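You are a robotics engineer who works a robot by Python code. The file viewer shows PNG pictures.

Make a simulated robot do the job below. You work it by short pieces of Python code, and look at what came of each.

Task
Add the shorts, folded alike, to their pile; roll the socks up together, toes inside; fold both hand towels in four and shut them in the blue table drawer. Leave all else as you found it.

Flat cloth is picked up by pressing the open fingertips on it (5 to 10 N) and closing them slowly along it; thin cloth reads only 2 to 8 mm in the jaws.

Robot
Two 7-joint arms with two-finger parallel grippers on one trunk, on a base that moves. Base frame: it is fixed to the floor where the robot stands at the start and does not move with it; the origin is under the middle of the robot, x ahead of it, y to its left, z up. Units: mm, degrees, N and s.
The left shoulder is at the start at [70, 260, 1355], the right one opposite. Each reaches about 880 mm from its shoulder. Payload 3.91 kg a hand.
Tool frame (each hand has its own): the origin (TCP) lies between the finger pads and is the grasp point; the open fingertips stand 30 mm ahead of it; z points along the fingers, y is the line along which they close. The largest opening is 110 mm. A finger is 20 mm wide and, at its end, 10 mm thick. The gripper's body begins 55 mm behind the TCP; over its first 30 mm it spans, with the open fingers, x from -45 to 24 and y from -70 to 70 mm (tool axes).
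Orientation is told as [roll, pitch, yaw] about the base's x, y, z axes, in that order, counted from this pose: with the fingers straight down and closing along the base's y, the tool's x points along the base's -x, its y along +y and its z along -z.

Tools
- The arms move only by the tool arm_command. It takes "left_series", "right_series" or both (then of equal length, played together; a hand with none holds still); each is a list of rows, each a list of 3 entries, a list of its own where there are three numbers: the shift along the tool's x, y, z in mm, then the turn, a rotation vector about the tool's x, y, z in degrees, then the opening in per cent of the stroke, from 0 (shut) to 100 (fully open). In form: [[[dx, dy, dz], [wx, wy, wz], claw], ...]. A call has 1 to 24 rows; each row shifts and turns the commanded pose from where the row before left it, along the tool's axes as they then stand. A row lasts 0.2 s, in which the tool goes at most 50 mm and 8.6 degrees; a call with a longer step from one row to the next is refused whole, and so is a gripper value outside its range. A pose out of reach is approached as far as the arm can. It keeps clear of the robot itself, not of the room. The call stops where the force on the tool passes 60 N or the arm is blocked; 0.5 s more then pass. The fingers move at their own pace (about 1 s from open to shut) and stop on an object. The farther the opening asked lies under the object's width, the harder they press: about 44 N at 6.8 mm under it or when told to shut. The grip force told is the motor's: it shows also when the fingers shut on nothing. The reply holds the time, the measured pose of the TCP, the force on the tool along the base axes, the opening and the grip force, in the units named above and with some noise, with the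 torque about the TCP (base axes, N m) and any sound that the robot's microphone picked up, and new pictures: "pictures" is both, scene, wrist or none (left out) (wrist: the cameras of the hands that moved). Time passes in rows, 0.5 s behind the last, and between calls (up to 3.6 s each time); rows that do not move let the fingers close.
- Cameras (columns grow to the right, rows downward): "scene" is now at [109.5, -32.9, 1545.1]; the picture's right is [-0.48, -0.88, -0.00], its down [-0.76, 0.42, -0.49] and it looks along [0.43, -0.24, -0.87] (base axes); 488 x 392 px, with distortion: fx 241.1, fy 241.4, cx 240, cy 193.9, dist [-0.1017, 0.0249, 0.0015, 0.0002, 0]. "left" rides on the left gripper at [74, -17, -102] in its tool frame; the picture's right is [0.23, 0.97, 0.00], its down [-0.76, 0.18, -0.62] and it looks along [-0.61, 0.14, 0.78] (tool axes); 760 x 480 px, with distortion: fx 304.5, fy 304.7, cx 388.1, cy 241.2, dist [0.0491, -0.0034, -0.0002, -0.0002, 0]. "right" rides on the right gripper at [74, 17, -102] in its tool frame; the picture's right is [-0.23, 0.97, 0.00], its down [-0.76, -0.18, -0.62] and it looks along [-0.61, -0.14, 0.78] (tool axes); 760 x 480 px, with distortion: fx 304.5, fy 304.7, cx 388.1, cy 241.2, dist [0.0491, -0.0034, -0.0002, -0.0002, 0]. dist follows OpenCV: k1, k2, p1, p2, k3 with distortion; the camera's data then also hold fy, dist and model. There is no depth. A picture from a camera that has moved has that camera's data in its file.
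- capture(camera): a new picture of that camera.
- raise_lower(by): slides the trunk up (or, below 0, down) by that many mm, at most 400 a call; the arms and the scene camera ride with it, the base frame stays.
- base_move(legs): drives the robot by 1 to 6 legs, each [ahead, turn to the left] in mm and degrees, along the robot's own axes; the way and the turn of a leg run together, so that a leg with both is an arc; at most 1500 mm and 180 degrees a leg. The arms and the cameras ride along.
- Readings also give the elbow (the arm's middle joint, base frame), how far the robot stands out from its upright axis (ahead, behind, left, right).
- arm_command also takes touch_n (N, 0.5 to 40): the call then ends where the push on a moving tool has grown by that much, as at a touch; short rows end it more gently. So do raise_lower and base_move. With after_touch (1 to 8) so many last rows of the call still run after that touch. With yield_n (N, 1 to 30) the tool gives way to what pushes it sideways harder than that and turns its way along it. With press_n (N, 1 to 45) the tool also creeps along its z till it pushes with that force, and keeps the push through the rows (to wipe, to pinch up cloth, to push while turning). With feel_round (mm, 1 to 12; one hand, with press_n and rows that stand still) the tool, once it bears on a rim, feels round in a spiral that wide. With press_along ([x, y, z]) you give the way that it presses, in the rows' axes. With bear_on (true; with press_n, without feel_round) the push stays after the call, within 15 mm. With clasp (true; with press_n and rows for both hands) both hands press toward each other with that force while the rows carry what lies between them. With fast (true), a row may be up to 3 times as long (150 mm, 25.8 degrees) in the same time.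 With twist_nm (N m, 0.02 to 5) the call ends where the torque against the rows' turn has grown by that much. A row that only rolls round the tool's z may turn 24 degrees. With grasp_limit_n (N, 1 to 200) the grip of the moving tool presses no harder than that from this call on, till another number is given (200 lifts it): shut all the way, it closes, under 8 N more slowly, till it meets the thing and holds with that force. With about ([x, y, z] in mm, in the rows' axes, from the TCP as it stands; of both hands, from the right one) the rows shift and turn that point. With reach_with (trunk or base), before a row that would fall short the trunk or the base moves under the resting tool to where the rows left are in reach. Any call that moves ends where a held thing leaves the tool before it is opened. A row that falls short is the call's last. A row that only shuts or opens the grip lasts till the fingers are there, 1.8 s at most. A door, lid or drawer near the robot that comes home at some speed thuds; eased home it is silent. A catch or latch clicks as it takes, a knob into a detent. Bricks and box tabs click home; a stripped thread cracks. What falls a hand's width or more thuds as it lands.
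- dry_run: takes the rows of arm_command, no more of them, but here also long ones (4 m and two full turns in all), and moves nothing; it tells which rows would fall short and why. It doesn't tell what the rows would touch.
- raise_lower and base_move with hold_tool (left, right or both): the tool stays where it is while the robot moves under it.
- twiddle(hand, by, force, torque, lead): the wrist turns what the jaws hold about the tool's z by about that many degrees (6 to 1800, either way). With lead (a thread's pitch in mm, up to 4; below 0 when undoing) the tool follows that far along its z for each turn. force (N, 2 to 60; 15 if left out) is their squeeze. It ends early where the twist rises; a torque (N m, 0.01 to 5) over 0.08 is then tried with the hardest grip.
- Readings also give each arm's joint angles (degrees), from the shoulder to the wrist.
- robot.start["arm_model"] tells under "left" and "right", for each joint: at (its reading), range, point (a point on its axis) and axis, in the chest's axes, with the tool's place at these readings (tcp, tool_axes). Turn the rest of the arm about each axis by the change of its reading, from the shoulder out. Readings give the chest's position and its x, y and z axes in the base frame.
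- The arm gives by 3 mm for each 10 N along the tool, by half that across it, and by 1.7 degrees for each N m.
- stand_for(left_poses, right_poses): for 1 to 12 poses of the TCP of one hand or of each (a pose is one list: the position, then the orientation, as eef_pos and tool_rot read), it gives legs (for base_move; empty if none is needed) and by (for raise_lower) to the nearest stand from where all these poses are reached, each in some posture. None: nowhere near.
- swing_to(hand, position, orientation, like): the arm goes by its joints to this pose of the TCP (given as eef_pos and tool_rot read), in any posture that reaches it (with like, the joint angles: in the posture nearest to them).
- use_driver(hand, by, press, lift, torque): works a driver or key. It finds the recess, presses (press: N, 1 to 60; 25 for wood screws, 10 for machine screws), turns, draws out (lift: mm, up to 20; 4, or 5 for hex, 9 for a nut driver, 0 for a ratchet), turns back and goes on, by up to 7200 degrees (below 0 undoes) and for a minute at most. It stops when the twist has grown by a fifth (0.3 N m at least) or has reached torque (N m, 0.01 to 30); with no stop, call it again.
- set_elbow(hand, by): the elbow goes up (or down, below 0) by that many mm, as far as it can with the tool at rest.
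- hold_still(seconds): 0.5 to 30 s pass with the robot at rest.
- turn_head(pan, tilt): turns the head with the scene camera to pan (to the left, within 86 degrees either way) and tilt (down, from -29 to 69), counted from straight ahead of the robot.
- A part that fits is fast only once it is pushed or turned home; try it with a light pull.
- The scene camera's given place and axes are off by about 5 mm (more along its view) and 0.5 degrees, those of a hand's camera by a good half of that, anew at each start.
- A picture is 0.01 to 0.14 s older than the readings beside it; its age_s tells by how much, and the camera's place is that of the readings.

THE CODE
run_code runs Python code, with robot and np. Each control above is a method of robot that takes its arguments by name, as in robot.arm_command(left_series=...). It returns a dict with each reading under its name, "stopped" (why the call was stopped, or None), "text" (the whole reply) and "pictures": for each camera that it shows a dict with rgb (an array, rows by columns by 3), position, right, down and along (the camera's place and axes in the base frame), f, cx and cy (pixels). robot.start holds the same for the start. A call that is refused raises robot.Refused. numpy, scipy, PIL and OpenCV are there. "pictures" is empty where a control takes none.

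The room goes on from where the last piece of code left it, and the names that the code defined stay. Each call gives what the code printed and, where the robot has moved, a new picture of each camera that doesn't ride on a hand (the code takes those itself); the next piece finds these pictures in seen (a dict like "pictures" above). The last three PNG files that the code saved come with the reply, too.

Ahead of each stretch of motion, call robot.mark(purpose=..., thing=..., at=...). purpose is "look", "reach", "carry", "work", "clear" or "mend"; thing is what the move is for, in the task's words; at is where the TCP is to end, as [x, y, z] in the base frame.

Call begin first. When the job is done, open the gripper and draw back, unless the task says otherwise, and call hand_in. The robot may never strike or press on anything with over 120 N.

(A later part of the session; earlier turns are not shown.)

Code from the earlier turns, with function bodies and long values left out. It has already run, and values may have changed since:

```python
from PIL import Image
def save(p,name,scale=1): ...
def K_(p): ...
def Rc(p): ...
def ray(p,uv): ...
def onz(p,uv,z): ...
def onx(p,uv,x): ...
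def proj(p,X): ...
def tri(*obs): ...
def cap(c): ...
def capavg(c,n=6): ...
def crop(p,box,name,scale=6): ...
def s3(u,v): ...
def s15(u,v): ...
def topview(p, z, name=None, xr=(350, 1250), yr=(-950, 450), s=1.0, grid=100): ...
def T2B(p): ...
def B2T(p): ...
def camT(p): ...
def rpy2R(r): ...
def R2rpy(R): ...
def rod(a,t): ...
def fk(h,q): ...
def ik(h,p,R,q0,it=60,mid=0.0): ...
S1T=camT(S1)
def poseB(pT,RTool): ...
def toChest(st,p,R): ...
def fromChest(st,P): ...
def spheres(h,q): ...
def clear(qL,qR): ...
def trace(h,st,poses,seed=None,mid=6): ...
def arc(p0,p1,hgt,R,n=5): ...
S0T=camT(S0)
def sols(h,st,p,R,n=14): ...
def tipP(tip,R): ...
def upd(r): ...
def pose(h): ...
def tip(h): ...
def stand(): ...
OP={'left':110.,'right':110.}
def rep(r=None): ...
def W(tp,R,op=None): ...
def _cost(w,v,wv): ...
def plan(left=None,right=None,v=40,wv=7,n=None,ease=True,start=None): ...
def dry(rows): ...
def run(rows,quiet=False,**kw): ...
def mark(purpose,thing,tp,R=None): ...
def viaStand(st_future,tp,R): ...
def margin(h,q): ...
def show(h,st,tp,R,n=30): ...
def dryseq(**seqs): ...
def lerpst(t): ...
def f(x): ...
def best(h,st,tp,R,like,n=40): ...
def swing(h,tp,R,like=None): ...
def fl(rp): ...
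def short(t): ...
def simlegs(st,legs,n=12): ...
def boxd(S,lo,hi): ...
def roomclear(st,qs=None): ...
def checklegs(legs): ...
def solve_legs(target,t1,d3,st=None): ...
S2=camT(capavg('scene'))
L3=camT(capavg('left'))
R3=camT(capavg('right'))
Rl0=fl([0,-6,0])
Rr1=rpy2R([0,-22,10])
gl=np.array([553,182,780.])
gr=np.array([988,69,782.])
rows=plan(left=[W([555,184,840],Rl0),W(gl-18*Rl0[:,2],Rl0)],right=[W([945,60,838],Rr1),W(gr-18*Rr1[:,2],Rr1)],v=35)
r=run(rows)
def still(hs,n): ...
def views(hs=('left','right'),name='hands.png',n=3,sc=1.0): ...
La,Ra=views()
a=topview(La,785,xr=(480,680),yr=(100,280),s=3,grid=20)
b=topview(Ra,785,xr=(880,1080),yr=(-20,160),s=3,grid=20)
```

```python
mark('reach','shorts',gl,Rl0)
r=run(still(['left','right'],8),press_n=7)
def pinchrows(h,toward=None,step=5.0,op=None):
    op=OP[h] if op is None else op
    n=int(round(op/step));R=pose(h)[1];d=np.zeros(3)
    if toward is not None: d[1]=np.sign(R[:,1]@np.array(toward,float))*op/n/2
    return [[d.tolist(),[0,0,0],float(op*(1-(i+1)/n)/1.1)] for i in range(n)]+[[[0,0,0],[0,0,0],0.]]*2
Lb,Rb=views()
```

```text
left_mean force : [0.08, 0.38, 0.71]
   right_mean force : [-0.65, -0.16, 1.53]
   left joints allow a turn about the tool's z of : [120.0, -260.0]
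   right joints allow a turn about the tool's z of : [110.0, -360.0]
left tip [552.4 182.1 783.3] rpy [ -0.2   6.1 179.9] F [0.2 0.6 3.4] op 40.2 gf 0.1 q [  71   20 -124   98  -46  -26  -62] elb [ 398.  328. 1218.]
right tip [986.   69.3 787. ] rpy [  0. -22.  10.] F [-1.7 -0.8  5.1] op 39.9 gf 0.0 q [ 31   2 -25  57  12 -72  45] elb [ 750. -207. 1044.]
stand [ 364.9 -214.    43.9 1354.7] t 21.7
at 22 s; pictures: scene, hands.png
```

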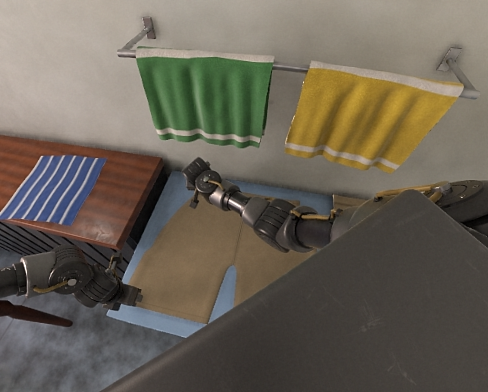

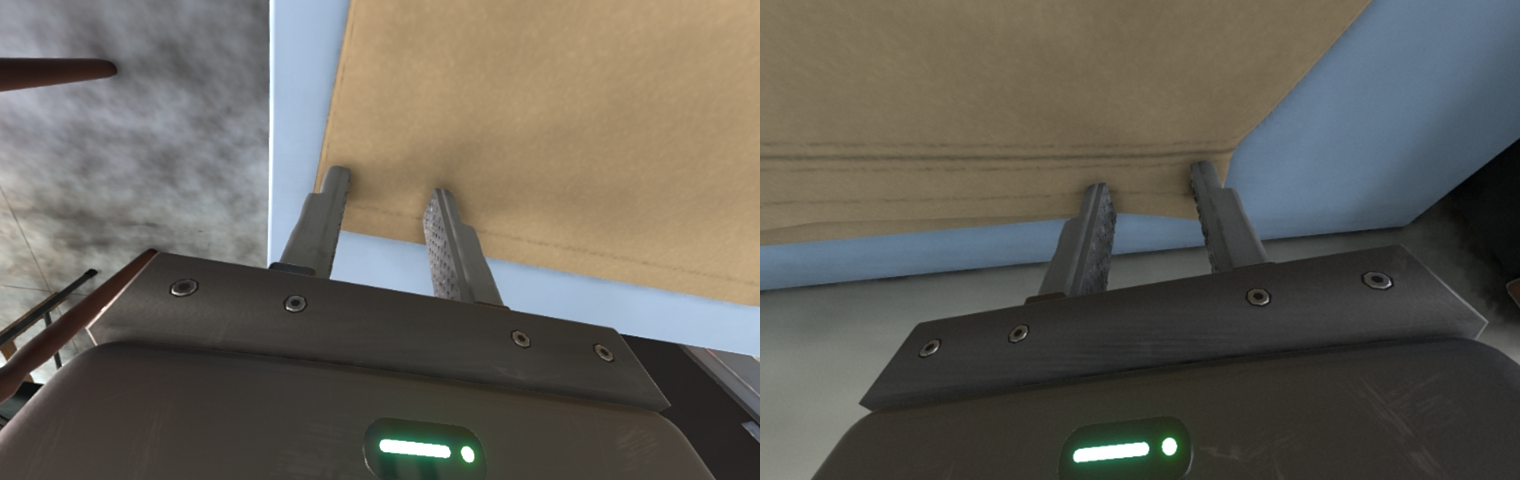

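```python
mark('work','shorts',gl+[0,-20,0],Rl0)
rows={h:still([h],4)[h]+pinchrows(h,[0,-1,0]) for h in('left','right')}
r=run(rows,press_n=7)
Lb,Rb=views()
```

```text
left_mean force : [0.81, 2.0, 7.46]
   right_mean force : [-2.67, 2.75, 7.65]
   left joints allow a turn about the tool's z of : [120.0, -250.0]
   right joints allow a turn about the tool's z of : [110.0, -360.0]
left tip [553.  162.6 782.9] rpy [-1.000e-01  6.000e+00 -1.799e+02] F [0.7 1.7 8.8] op 0.0 gf 34.0 q [  70   19 -124   99  -47  -28  -59] elb [ 406.  322. 1212.]
right tip [989.4  51.6 787.6] rpy [  0.3 -22.4  10. ] F [-2.5  3.1  7.4] op 5.6 gf 10.5 q [ 28   4 -24  62  12 -73  44] elb [ 749. -226. 1035.]
stand [ 364.9 -213.9   43.9 1354.6] t 24.9
at 25 s; pictures: scene, hands.png
```

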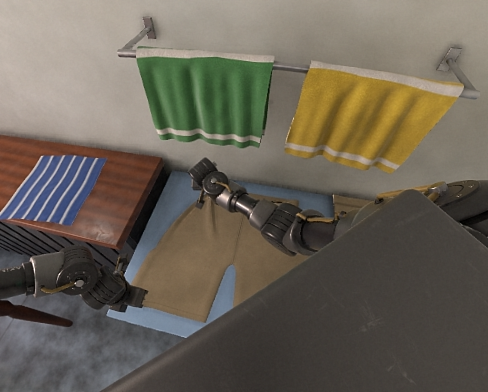

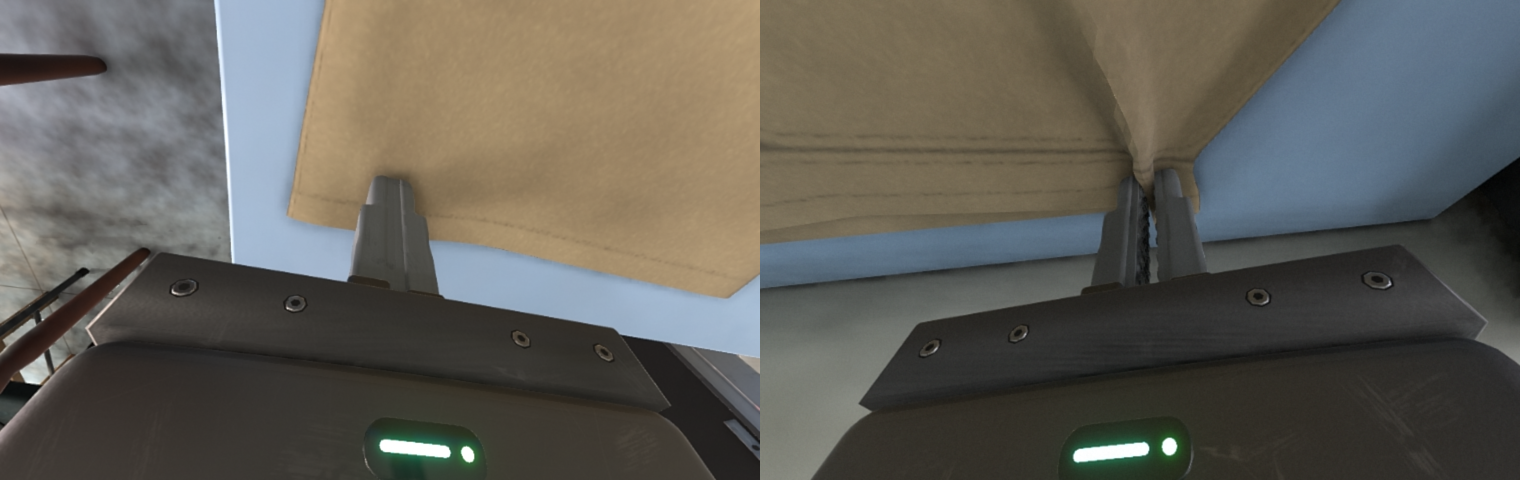

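```python
a=topview(Lb,785,xr=(480,680),yr=(40,280),s=3,grid=20);b=topview(Rb,785,xr=(880,1080),yr=(-20,160),s=3,grid=20)
Image.fromarray(np.hstack([a,b])).save('top.png')
crop(Lb,(260,100,520,300),'a.png',4);crop(Rb,(260,60,520,300),'b.png',4)
r=robot.capture(camera='right');print(r['text'])
```

```text
taken
at 25 s; pictures: top.png, a.png, b.png
```

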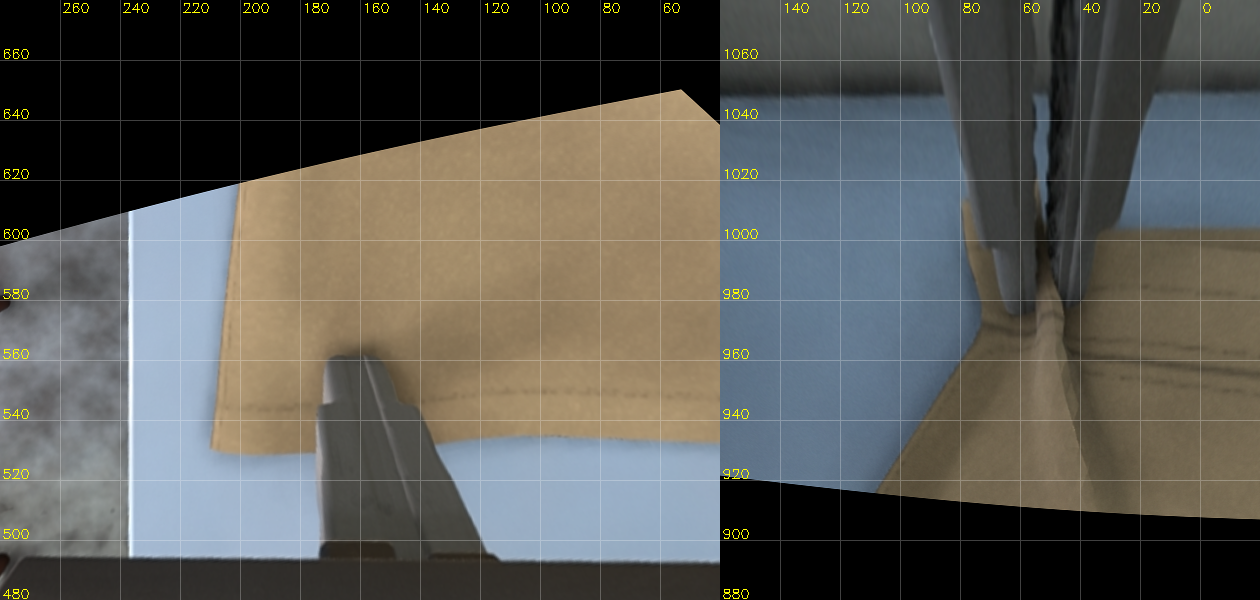

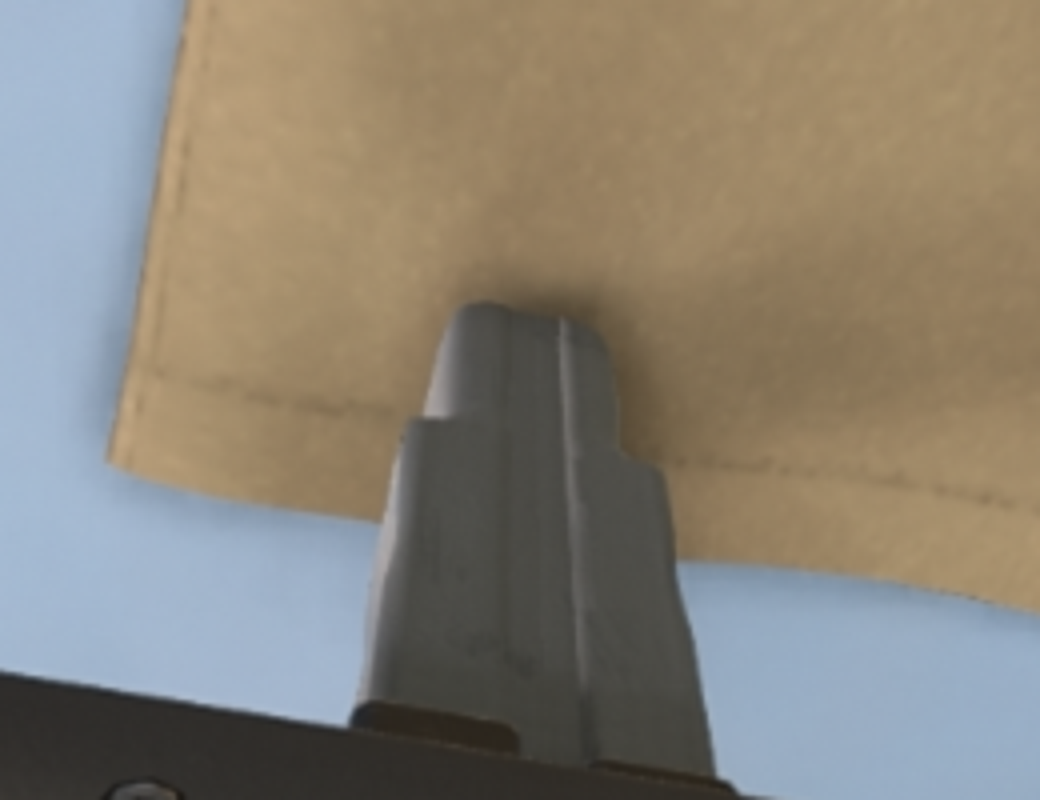

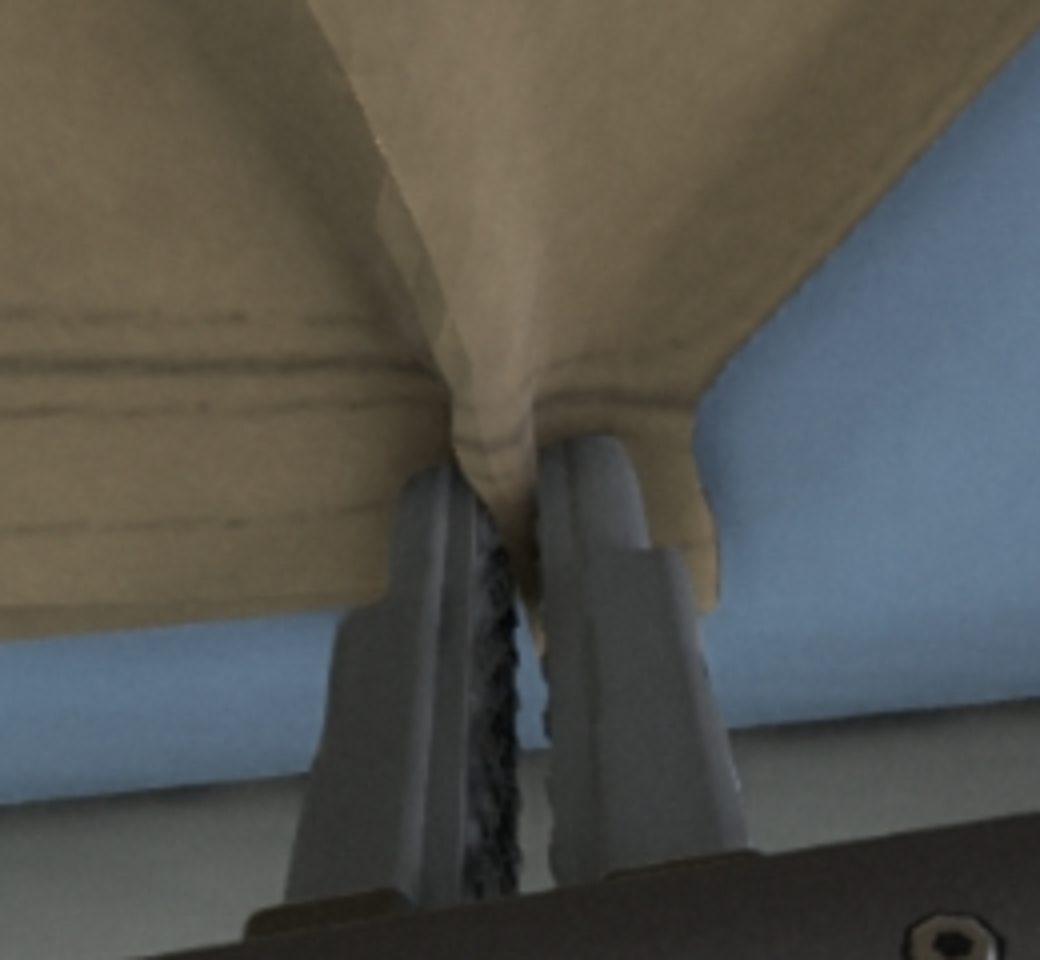

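```python
Rl0=fl([-2,-6,0]);gl=np.array([560,181,783.])
mark('mend','shorts',gl,Rl0)
rows=plan(left=[W([554,165,800],Rl0,15),W([558,181,803],Rl0,62),W(gl+[0,0,5],Rl0,62)],v=15,n=7)
r=run(rows)
La,=views(['left'],'a.png')
rows={'left':still(['left'],6)['left']+pinchrows('left',[0,-1,0])}
r=run(rows,press_n=8)
Lb,Rb=views()
```

```text
left joints allow a turn about the tool's z of : [120.0, -260.0]
left tip [559.2 180.3 785.7] rpy [  1.9   6.3 179.8] F [0.2 0.2 0.2] op 61.9 gf 0.0 q [  71   21 -123   97  -45  -24  -63] elb [ 396.  331. 1219.]
right tip [989.9  51.4 787.6] rpy [  0.2 -22.4  10. ] F [-1.8  1.9  7.4] op 5.6 gf 10.4 q [ 28   4 -24  62  12 -73  44] elb [ 749. -226. 1035.]
stand [ 364.9 -213.9   43.9 1354.6] t 26.6
   left_mean force : [0.32, 2.58, 7.95]
   right_mean force : [-0.9, 2.15, 6.99]
   left joints allow a turn about the tool's z of : [120.0, -250.0]
left tip [560.2 150.2 783.1] rpy [  1.9   6.  180. ] F [-0.1  1.7  7.1] op 3.8 gf 43.8 q [  69   18 -122   98  -47  -26  -59] elb [ 409.  318. 1208.]
right tip [989.8  50.9 787.6] rpy [  0.2 -22.5  10. ] F [-0.7  2.5  6.7] op 5.6 gf 9.8 q [ 28   4 -24  62  12 -73  44] elb [ 749. -227. 1035.]
stand [ 364.9 -213.9   43.9 1354.6] t 30.9
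at 31 s; pictures: scene, a.png, hands.png
```

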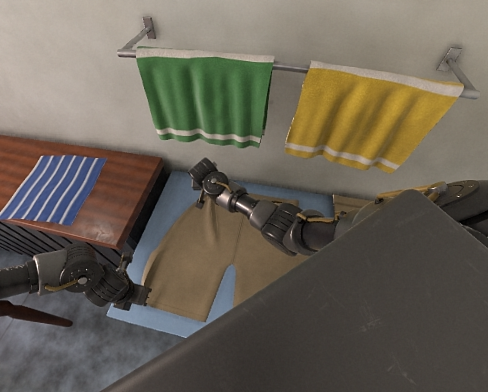

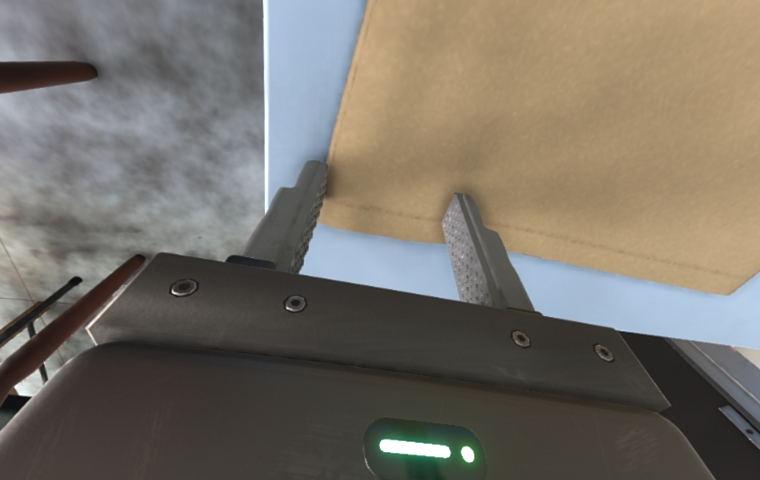

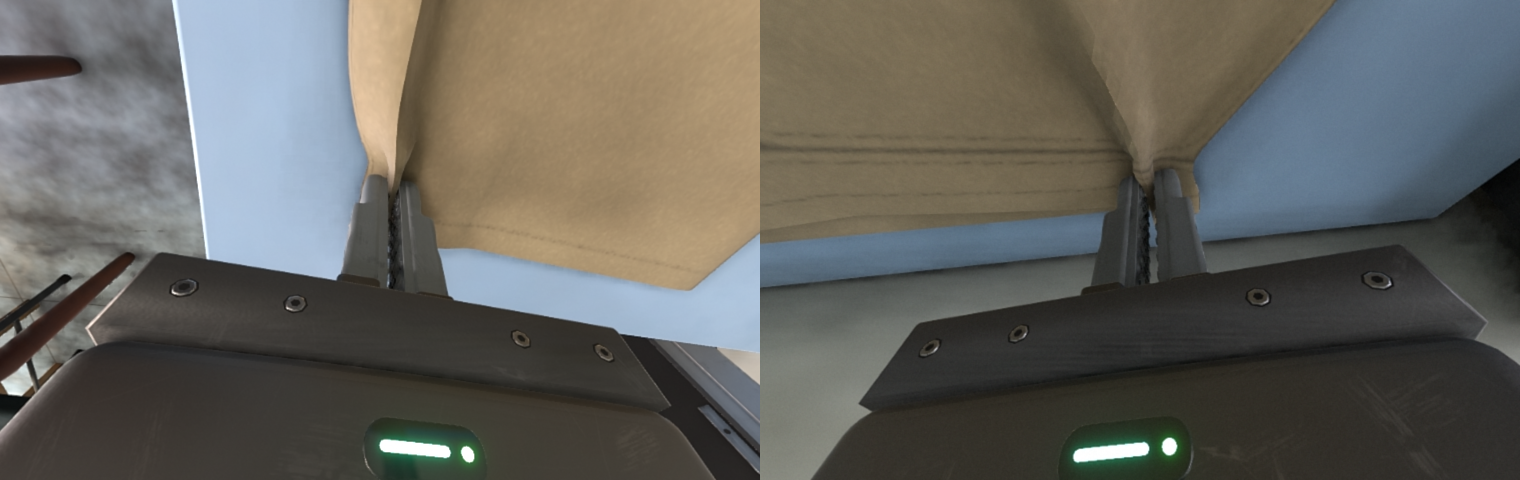

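```python
st=stand();Rl0=fl([-2,-6,0]);Rf2=rpy2R([0,-28,8])
def sp(ps): return (st[0],st[1],ps,st[3])
for bm,pe in((-20,3),(-60,3),(-60,8),(-90,5)):
    Re=fl([-18,-5,0]);bf=51-(150-bm)*0.577
    sl=[(st,[562,120,850],Rl0),(st,[565,10,895],Rl0),(st,[565,bm,900],Rl0),(sp(30),[565,bm,900],Rl0),(sp(17),[565,bm,900],Rl0),(sp(pe),[565,bm,900],Rl0),(sp(pe),[565,-190,885],fl([-10,-5,0])),(sp(pe),[563,-290,840],Re),(sp(pe),[560,-337,795],Re),(sp(pe),[560,-385,795],Re)]
    sr=[(st,[988,35,825],Rf2),(st,[983,-25,855],Rf2),(st,[983,bf,855],Rf2),(sp(30),[983,bf,855],Rf2),(sp(17),[983,bf,855],Rf2),(sp(pe),[983,bf,855],Rf2),(sp(pe),[983,-145,850],Rf2),(sp(pe),[987,-205,822],Rf2),(sp(pe),[990,-230,797],Rf2),(sp(pe),[990,-270,797],Rf2)]
    print(bm,pe,short(dryseq(left=sl,right=sr)))
```

```text
-20 3 left : row 6, 10 (row 6: joint 3, 4 at its end ; short by 18.0 mm and 4.0 degrees; the last pose is in reach with the trunk moved by 50.0 mm; )
right : row 6 (row 6: the arm would meet the robot's body; short by 19.0 mm and 2.0 degrees; another posture of the arm reaches the last pose; )
-60 3 left : row 10 (row 10: the arm would meet the robot's body; short by 9.0 mm and 0.0 degrees; the last pose is in reach with the trunk moved by 50.0 mm; )
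-60 8 left : row 10 (row 10: the arm would meet the robot's body; short by 27.0 mm and 0.0 degrees; the last pose is in reach with the trunk moved by -650.0 mm; )
-90 5 left : row 10 (row 10: the arm would meet the robot's body; short by 17.0 mm and 0.0 degrees; the last pose is in reach with the trunk moved by -650.0 mm; )
at 31 s; pictures: scene
```

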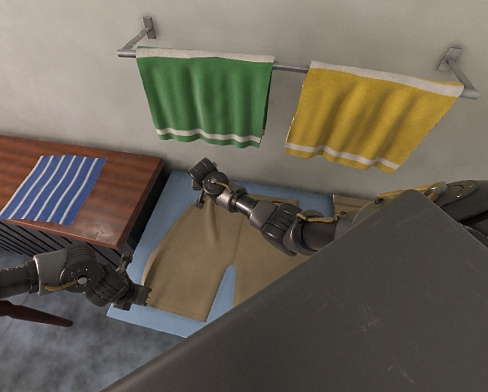

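```python
OP['left']=OP['right']=0.
mark('work','shorts',[565,-70,905],Rl0)
rows=plan(left=[W([561,135,835],Rl0,0),W([565,40,895],Rl0),W([565,-70,905],Rl0)],right=[W([988,42,818],Rf2,0),W([984,-12,845],Rf2),W([983,-76,850],Rf2)],v=25)
r=run(rows)
Lb,Rb=views()
```

```text
left joints allow a turn about the tool's z of : [170.0, -170.0]
   right joints allow a turn about the tool's z of : [190.0, -360.0]
left tip [564.7 -71.  902.4] rpy [  2.    5.7 180. ] F [ 0.4  0.5 -0.4] op 3.8 gf 43.8 q [  76  -15 -116  118  -74  -28   -1] elb [ 564.  165. 1255.]
right tip [983.9 -77.2 846. ] rpy [ -0.2 -27.5   8. ] F [-0.6  0.7 -0.2] op 5.2 gf 9.7 q [ 13  19 -25  97  20 -86  41] elb [ 747. -365. 1009.]
stand [ 364.9 -213.9   43.9 1355.1] t 34.0
at 35 s; pictures: scene, hands.png
```

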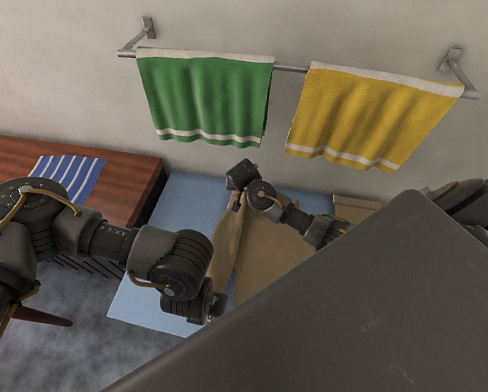

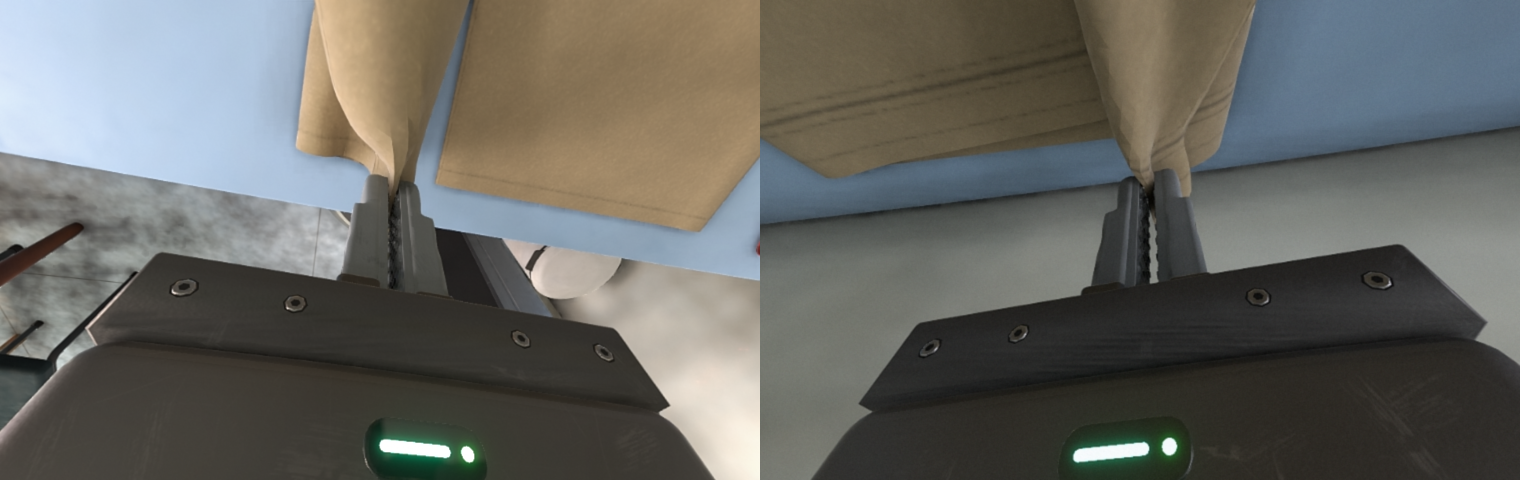

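```python
mark('work','shorts',[565,-70,905],Rl0)
r=upd(robot.base_move(legs=[[0,-42]],hold_tool='both'));rep(r)
Lb,Rb=views()
print(onz(Lb,(700,232),780),onz(Lb,(437,183),780))
topview(Lb,780,'top.png',xr=(450,750),yr=(-480,100),s=2,grid=50)
```

```text
cut short : leg 1
left tip [565.  -70.8 902.3] rpy [  2.1   6.1 179.7] F [ 0.4  0.  -0.6] op 3.8 gf 44.1 q [  75   -7 -128  140  -81  -42   48] elb [ 735.   55. 1242.]
right tip [984.9 -78.3 845.9] rpy [ -0.2 -27.3   7.7] F [-0.7  0.4 -0.4] op 5.2 gf 9.5 q [ 34  -9 -44  60  12 -73  38] elb [ 688. -329. 1061.]
stand [ 357.3 -221.6   12.6 1355.1] t 40.0
[ 529.80855343 -418.27956569  780.        ] [ 530.93432657 -132.19362543  780.        ]
at 40 s; pictures: scene, hands.png, top.png
```

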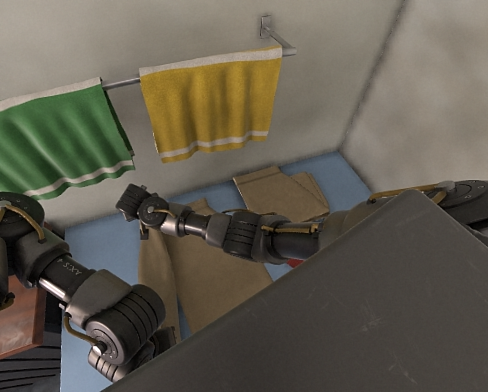

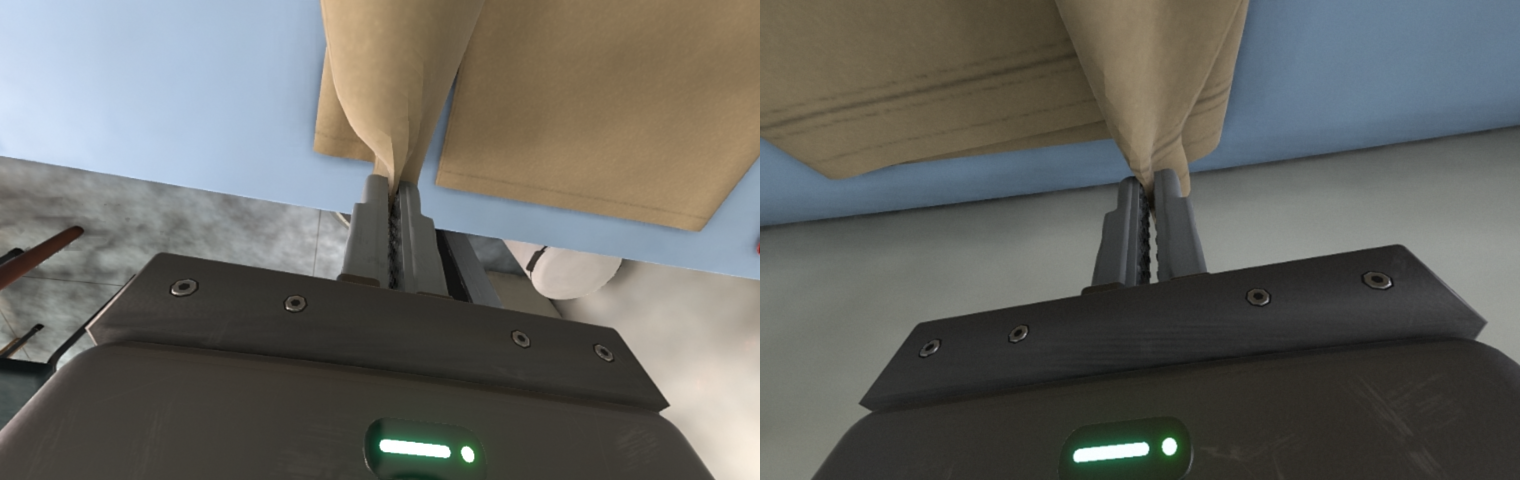

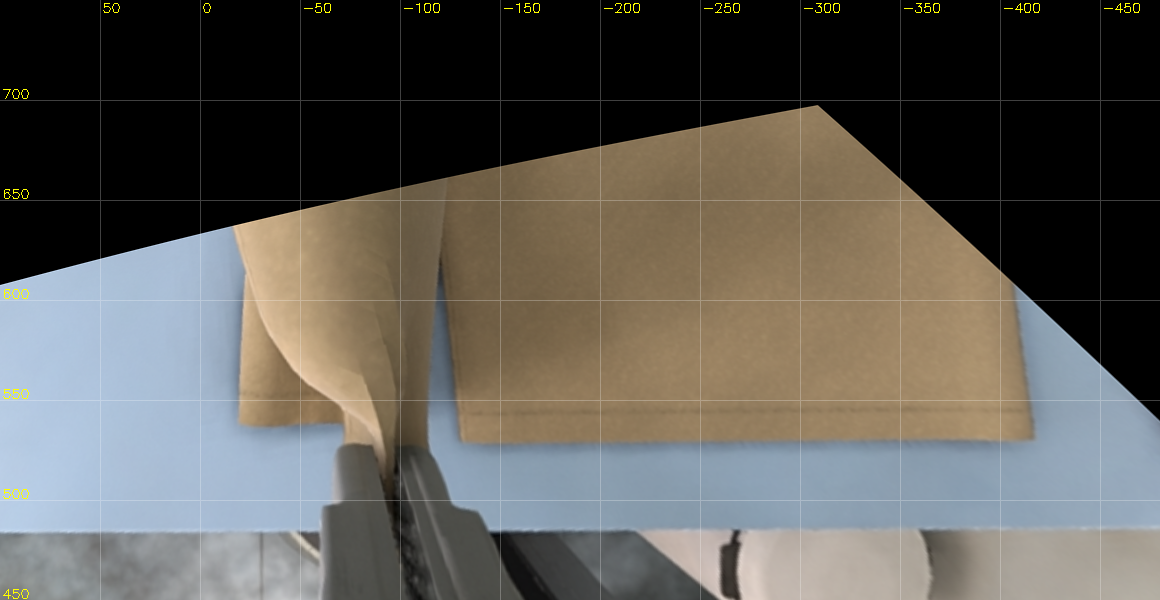

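```python
for rl in (-15,-22,-30,-36):
  for pt in (0,-8):
    Re=fl([rl,pt,0])
    rows=plan(left=[W([566,-180,925],fl([rl*0.4,pt,0])),W([565,-285,865],fl([rl*0.8,pt,0])),W([563,-350,800],Re),W([563,-390,800],Re)],right=[W([984,-140,852],Rf2),W([987,-198,828],Rf2),W([989,-232,800],Rf2),W([989,-270,800],Rf2)],v=28)
    print(rl,pt,len(rows['left']),short(dry(rows)))
```

```text
-15 0 14 left : row 11, 12, 13, 14 (row 11: the arm would meet the robot's body; short by 5.0 mm and 0.0 degrees; the last pose is in reach with the trunk moved by -650.0 mm; )
-15 -8 14 left : row 8, 9, 12, 13, 14 (row 8: the arm would meet the robot's body; short by 10.0 mm and 0.0 degrees; the last pose is in reach with the trunk moved by -650.0 mm; )
-22 0 14 left : row 13, 14 (row 13: the arm would meet the robot's body; short by 4.0 mm and 0.0 degrees; the last pose is in reach with the trunk moved by -650.0 mm; )
-22 -8 14 left : row 13, 14 (row 13: the arm would meet the robot's body; short by 7.0 mm and 0.0 degrees; the last pose is in reach with the trunk moved by -650.0 mm; )
-30 0 14 every row is in reach
-30 -8 14 every row is in reach
-36 0 14 every row is in reach
-36 -8 14 every row is in reach
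at 40 s; pictures: scene
```

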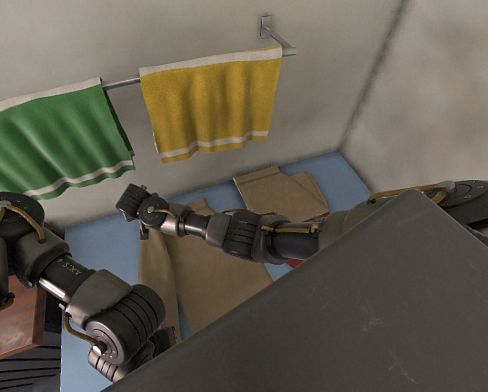

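```python
rl=-26;Re=fl([rl,-3,0])
rows=plan(left=[W([566,-180,925],fl([rl*0.4,-3,0])),W([564,-285,865],fl([rl*0.8,-3,0])),W([562,-348,806],Re)],right=[W([984,-140,852],Rf2),W([987,-196,828],Rf2),W([989,-226,806],Rf2)],v=22)
mark('work','shorts',[562,-348,806],Re)
r=run(rows)
Lb,Rb=views()
a=topview(Lb,788,xr=(480,720),yr=(-460,-60),s=2,grid=20);b=topview(Rb,788,xr=(840,1080),yr=(-380,-20),s=2,grid=20)
Image.fromarray(np.hstack([a,b])).save('top.png')
S=camT(capavg('scene'));save(S,'scene.png',3)
```

```text
left joints allow a turn about the tool's z of : [50.0, -240.0]
   right joints allow a turn about the tool's z of : [60.0, -340.0]
left tip [ 563.1 -347.5  806.2] rpy [ 25.9   3.  180. ] F [2.4 1.1 0.3] op 3.5 gf 44.4 q [  50  -12 -118   97  -43  -44  -13] elb [ 659.    4. 1109.]
right tip [ 988.6 -225.3  805.9] rpy [  0.2 -27.8   8.2] F [-2.7  0.6 -0.2] op 5.2 gf 10.1 q [ 21   4 -31  77   4 -70  31] elb [ 645. -435. 1011.]
stand [ 357.3 -221.6   12.6 1354.8] t 43.8
at 44 s; pictures: scene, hands.png, top.png, scene.png
```

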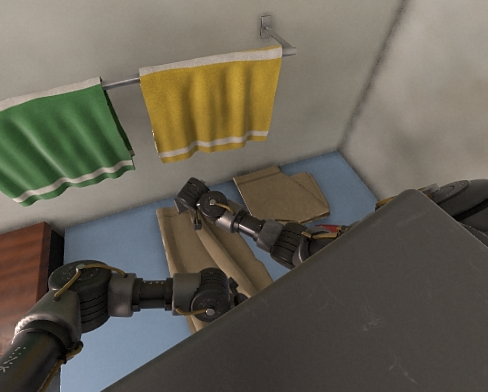

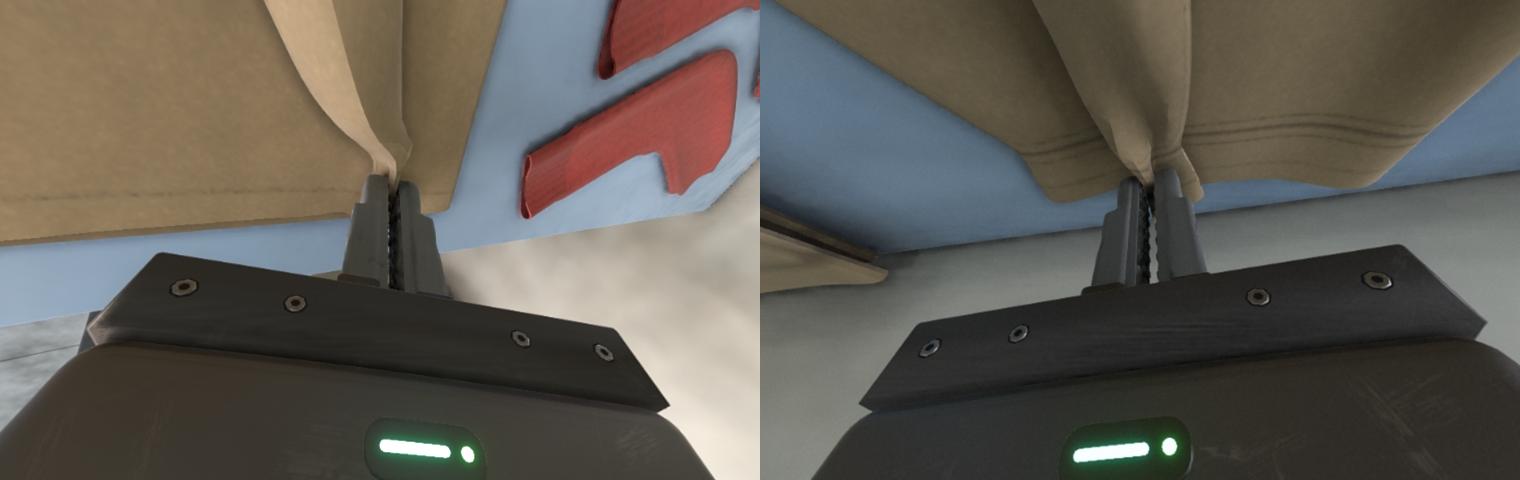

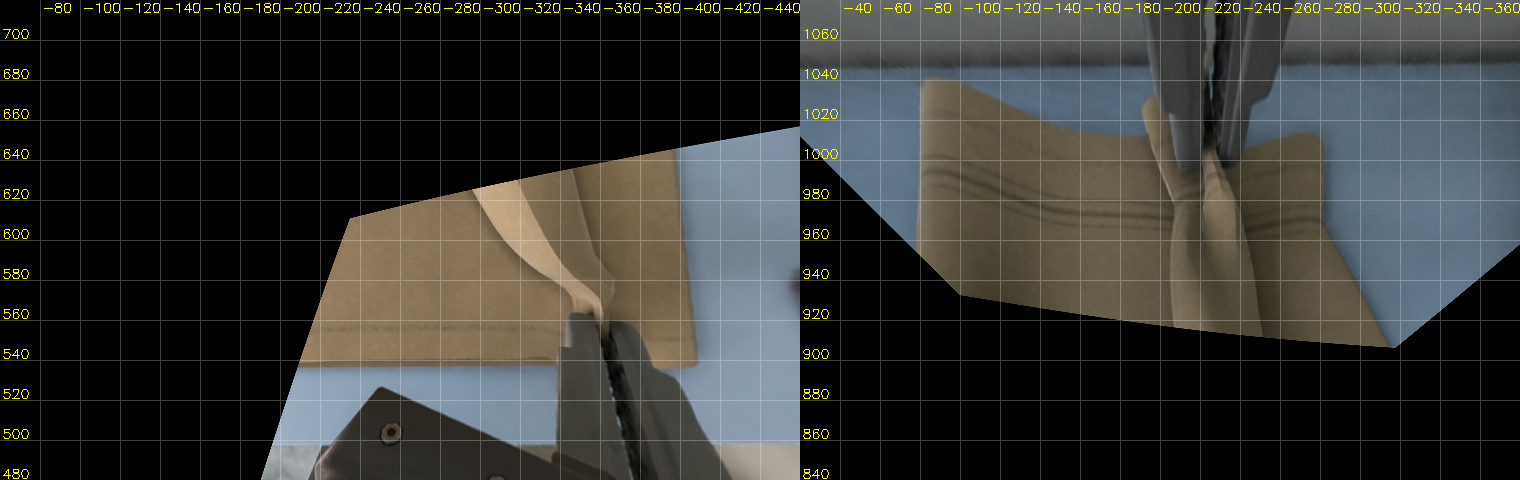

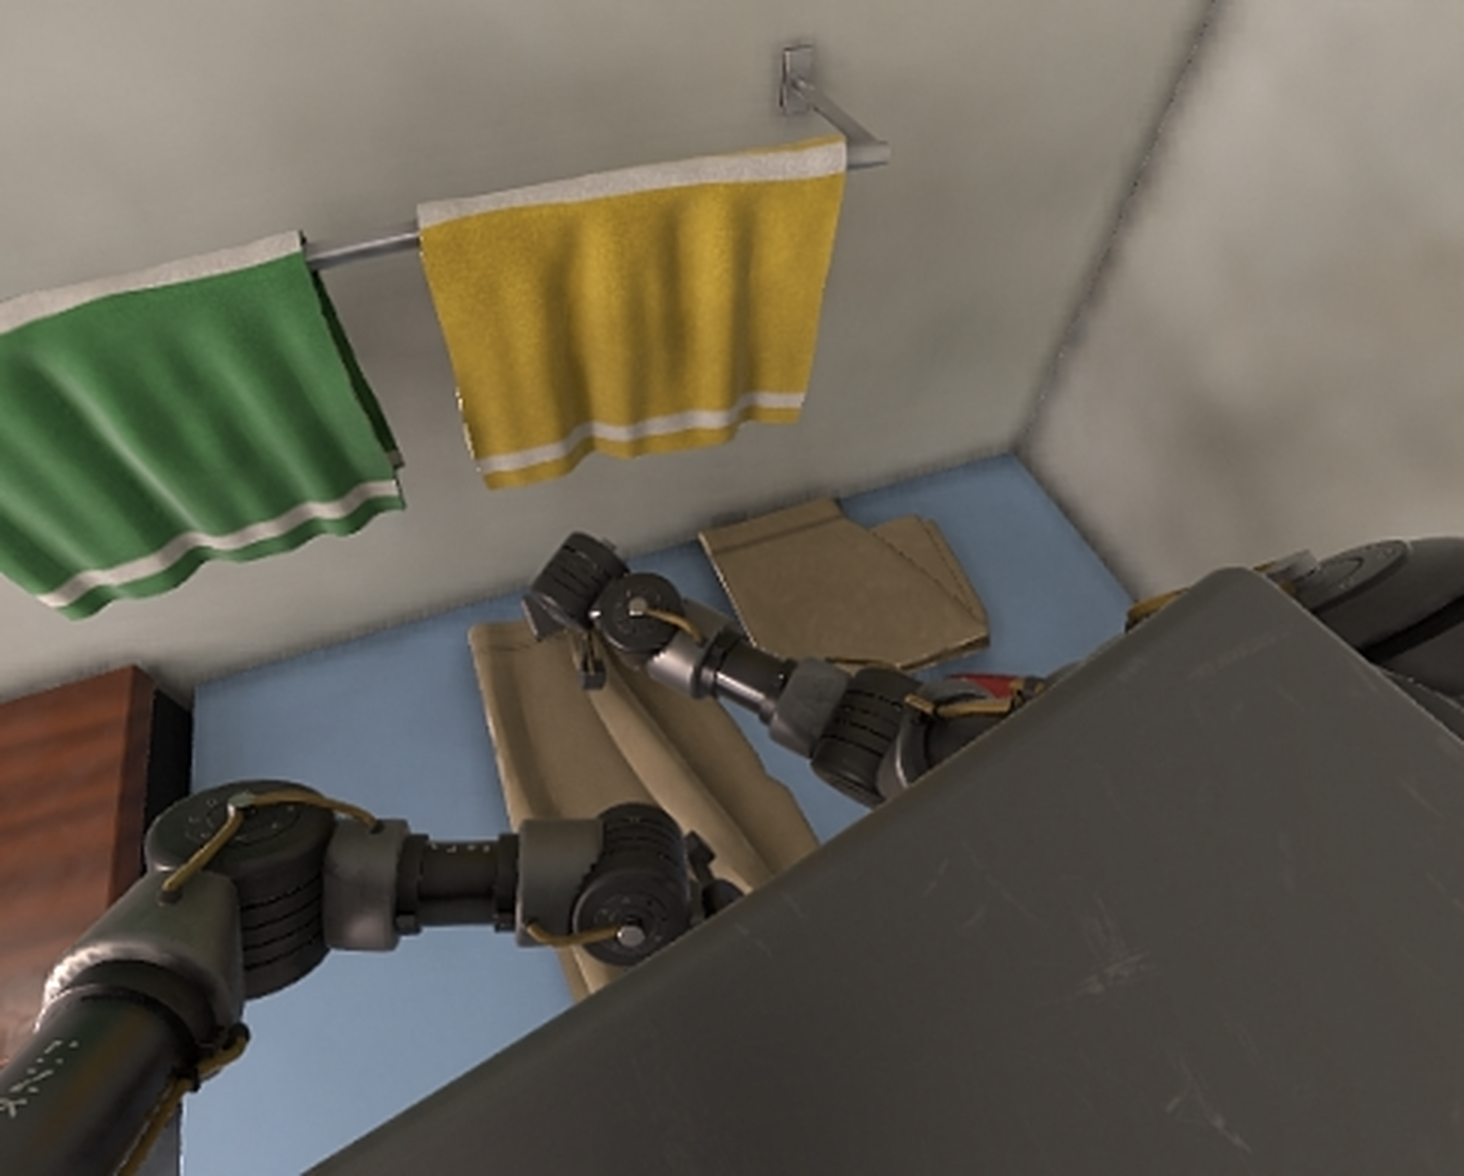

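```python
for rl,bend in ((-32,-415),(-38,-420),(-42,-425)):
    Re2=fl([rl,-3,0])
    rows=plan(left=[W([564,-354,804],Re,0),W([564,-368,808],fl([-30,-3,0]),30),W([564,bend,810],Re2,30)],right=[W([987,-233,804],Rf2,0),W([987,-248,803],Rf2,30),W([987,-300,802],Rf2,30)],v=12)
    print(rl,len(rows['left']),short(dry(rows)))
```

```text
-32 8 every row is in reach
-38 8 every row is in reach
-42 8 every row is in reach
at 44 s; pictures: scene
```

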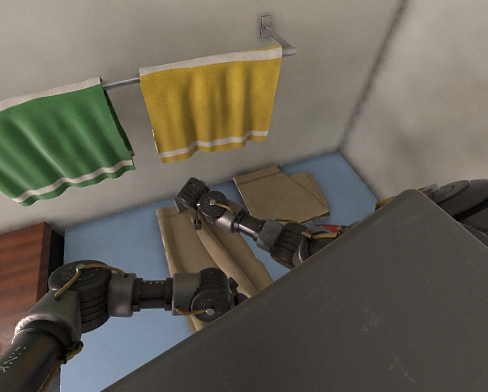

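```python
mark('clear','shorts',[564,-370,809],Re)
rows=plan(left=[W([564,-354,804],Re,0),W([564,-370,809],fl([-30,-3,0]),32)],right=[W([987,-233,804],Rf2,0),W([987,-250,804],Rf2,32)],v=8,n=5,ease=False)
r=run(rows)
Lb,Rb=views()
S=camT(capavg('scene'));crop(S,(130,150,350,350),'a.png',5)
```

```text
left joints allow a turn about the tool's z of : [50.0, -200.0]
   right joints allow a turn about the tool's z of : [50.0, -340.0]
left tip [ 563.1 -370.4  809.2] rpy [  30.     3.1 -179.7] F [0.8 0.2 0.3] op 32.5 gf 0.1 q [  49  -12 -118   95  -36  -43  -18] elb [ 654.    2. 1104.]
right tip [ 987.2 -250.1  803.8] rpy [  0.  -28.2   7.8] F [-0.8  0.8 -0.1] op 32.2 gf 0.0 q [ 19   6 -28  80   3 -70  30] elb [ 635. -450. 1006.]
stand [ 357.3 -221.6   12.6 1354.8] t 45.3
at 45 s; pictures: scene, hands.png, a.png
```

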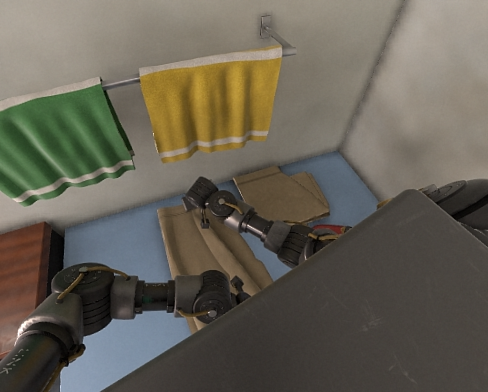

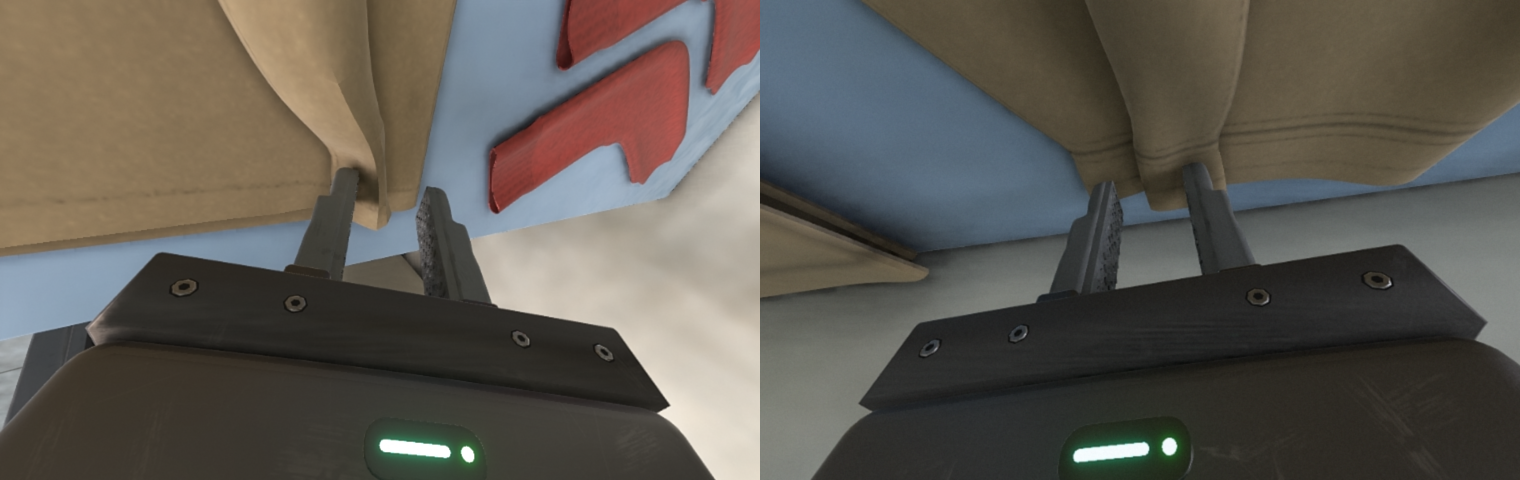

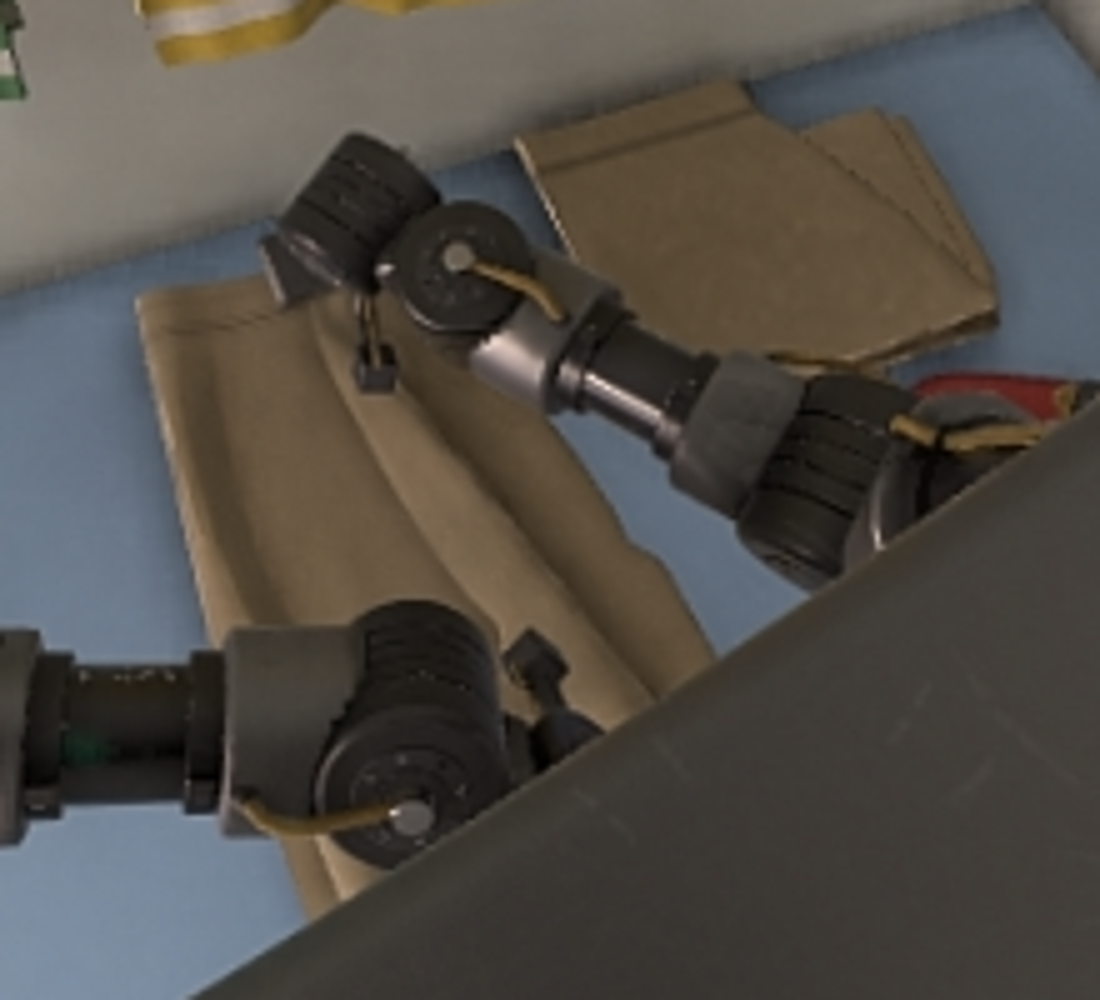

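```python
Re2=fl([-40,-3,0])
rows=plan(left=[W([564,-400,811],fl([-35,-3,0]),32),W([564,-435,813],Re2,32)],right=[W([987,-283,803],Rf2,32),W([987,-318,803],Rf2,32)],v=10)
print(short(dry(rows)))
mark('work','shorts',[564,-435,813],Re2)
r=run(rows)
Lb,Rb=views()
S=camT(capavg('scene'));crop(S,(130,150,350,350),'a.png',5)
```

```text
every row is in reach
   left joints allow a turn about the tool's z of : [20.0, -70.0]
   right joints allow a turn about the tool's z of : [30.0, -330.0]
left tip [ 564.  -434.8  813. ] rpy [ 40.2   2.9 179.8] F [0.4 0.1 0. ] op 32.5 gf 0.1 q [  43  -14 -118   87  -22  -36  -33] elb [ 629.  -12. 1082.]
right tip [ 986.4 -317.9  803.3] rpy [  0.  -28.2   7.8] F [-0.7  0.3  0. ] op 32.2 gf 0.1 q [ 14   9 -17  85  -5 -69  27] elb [ 610. -479.  997.]
stand [ 357.3 -221.6   12.6 1354.9] t 47.4
at 47 s; pictures: scene, hands.png, a.png
```

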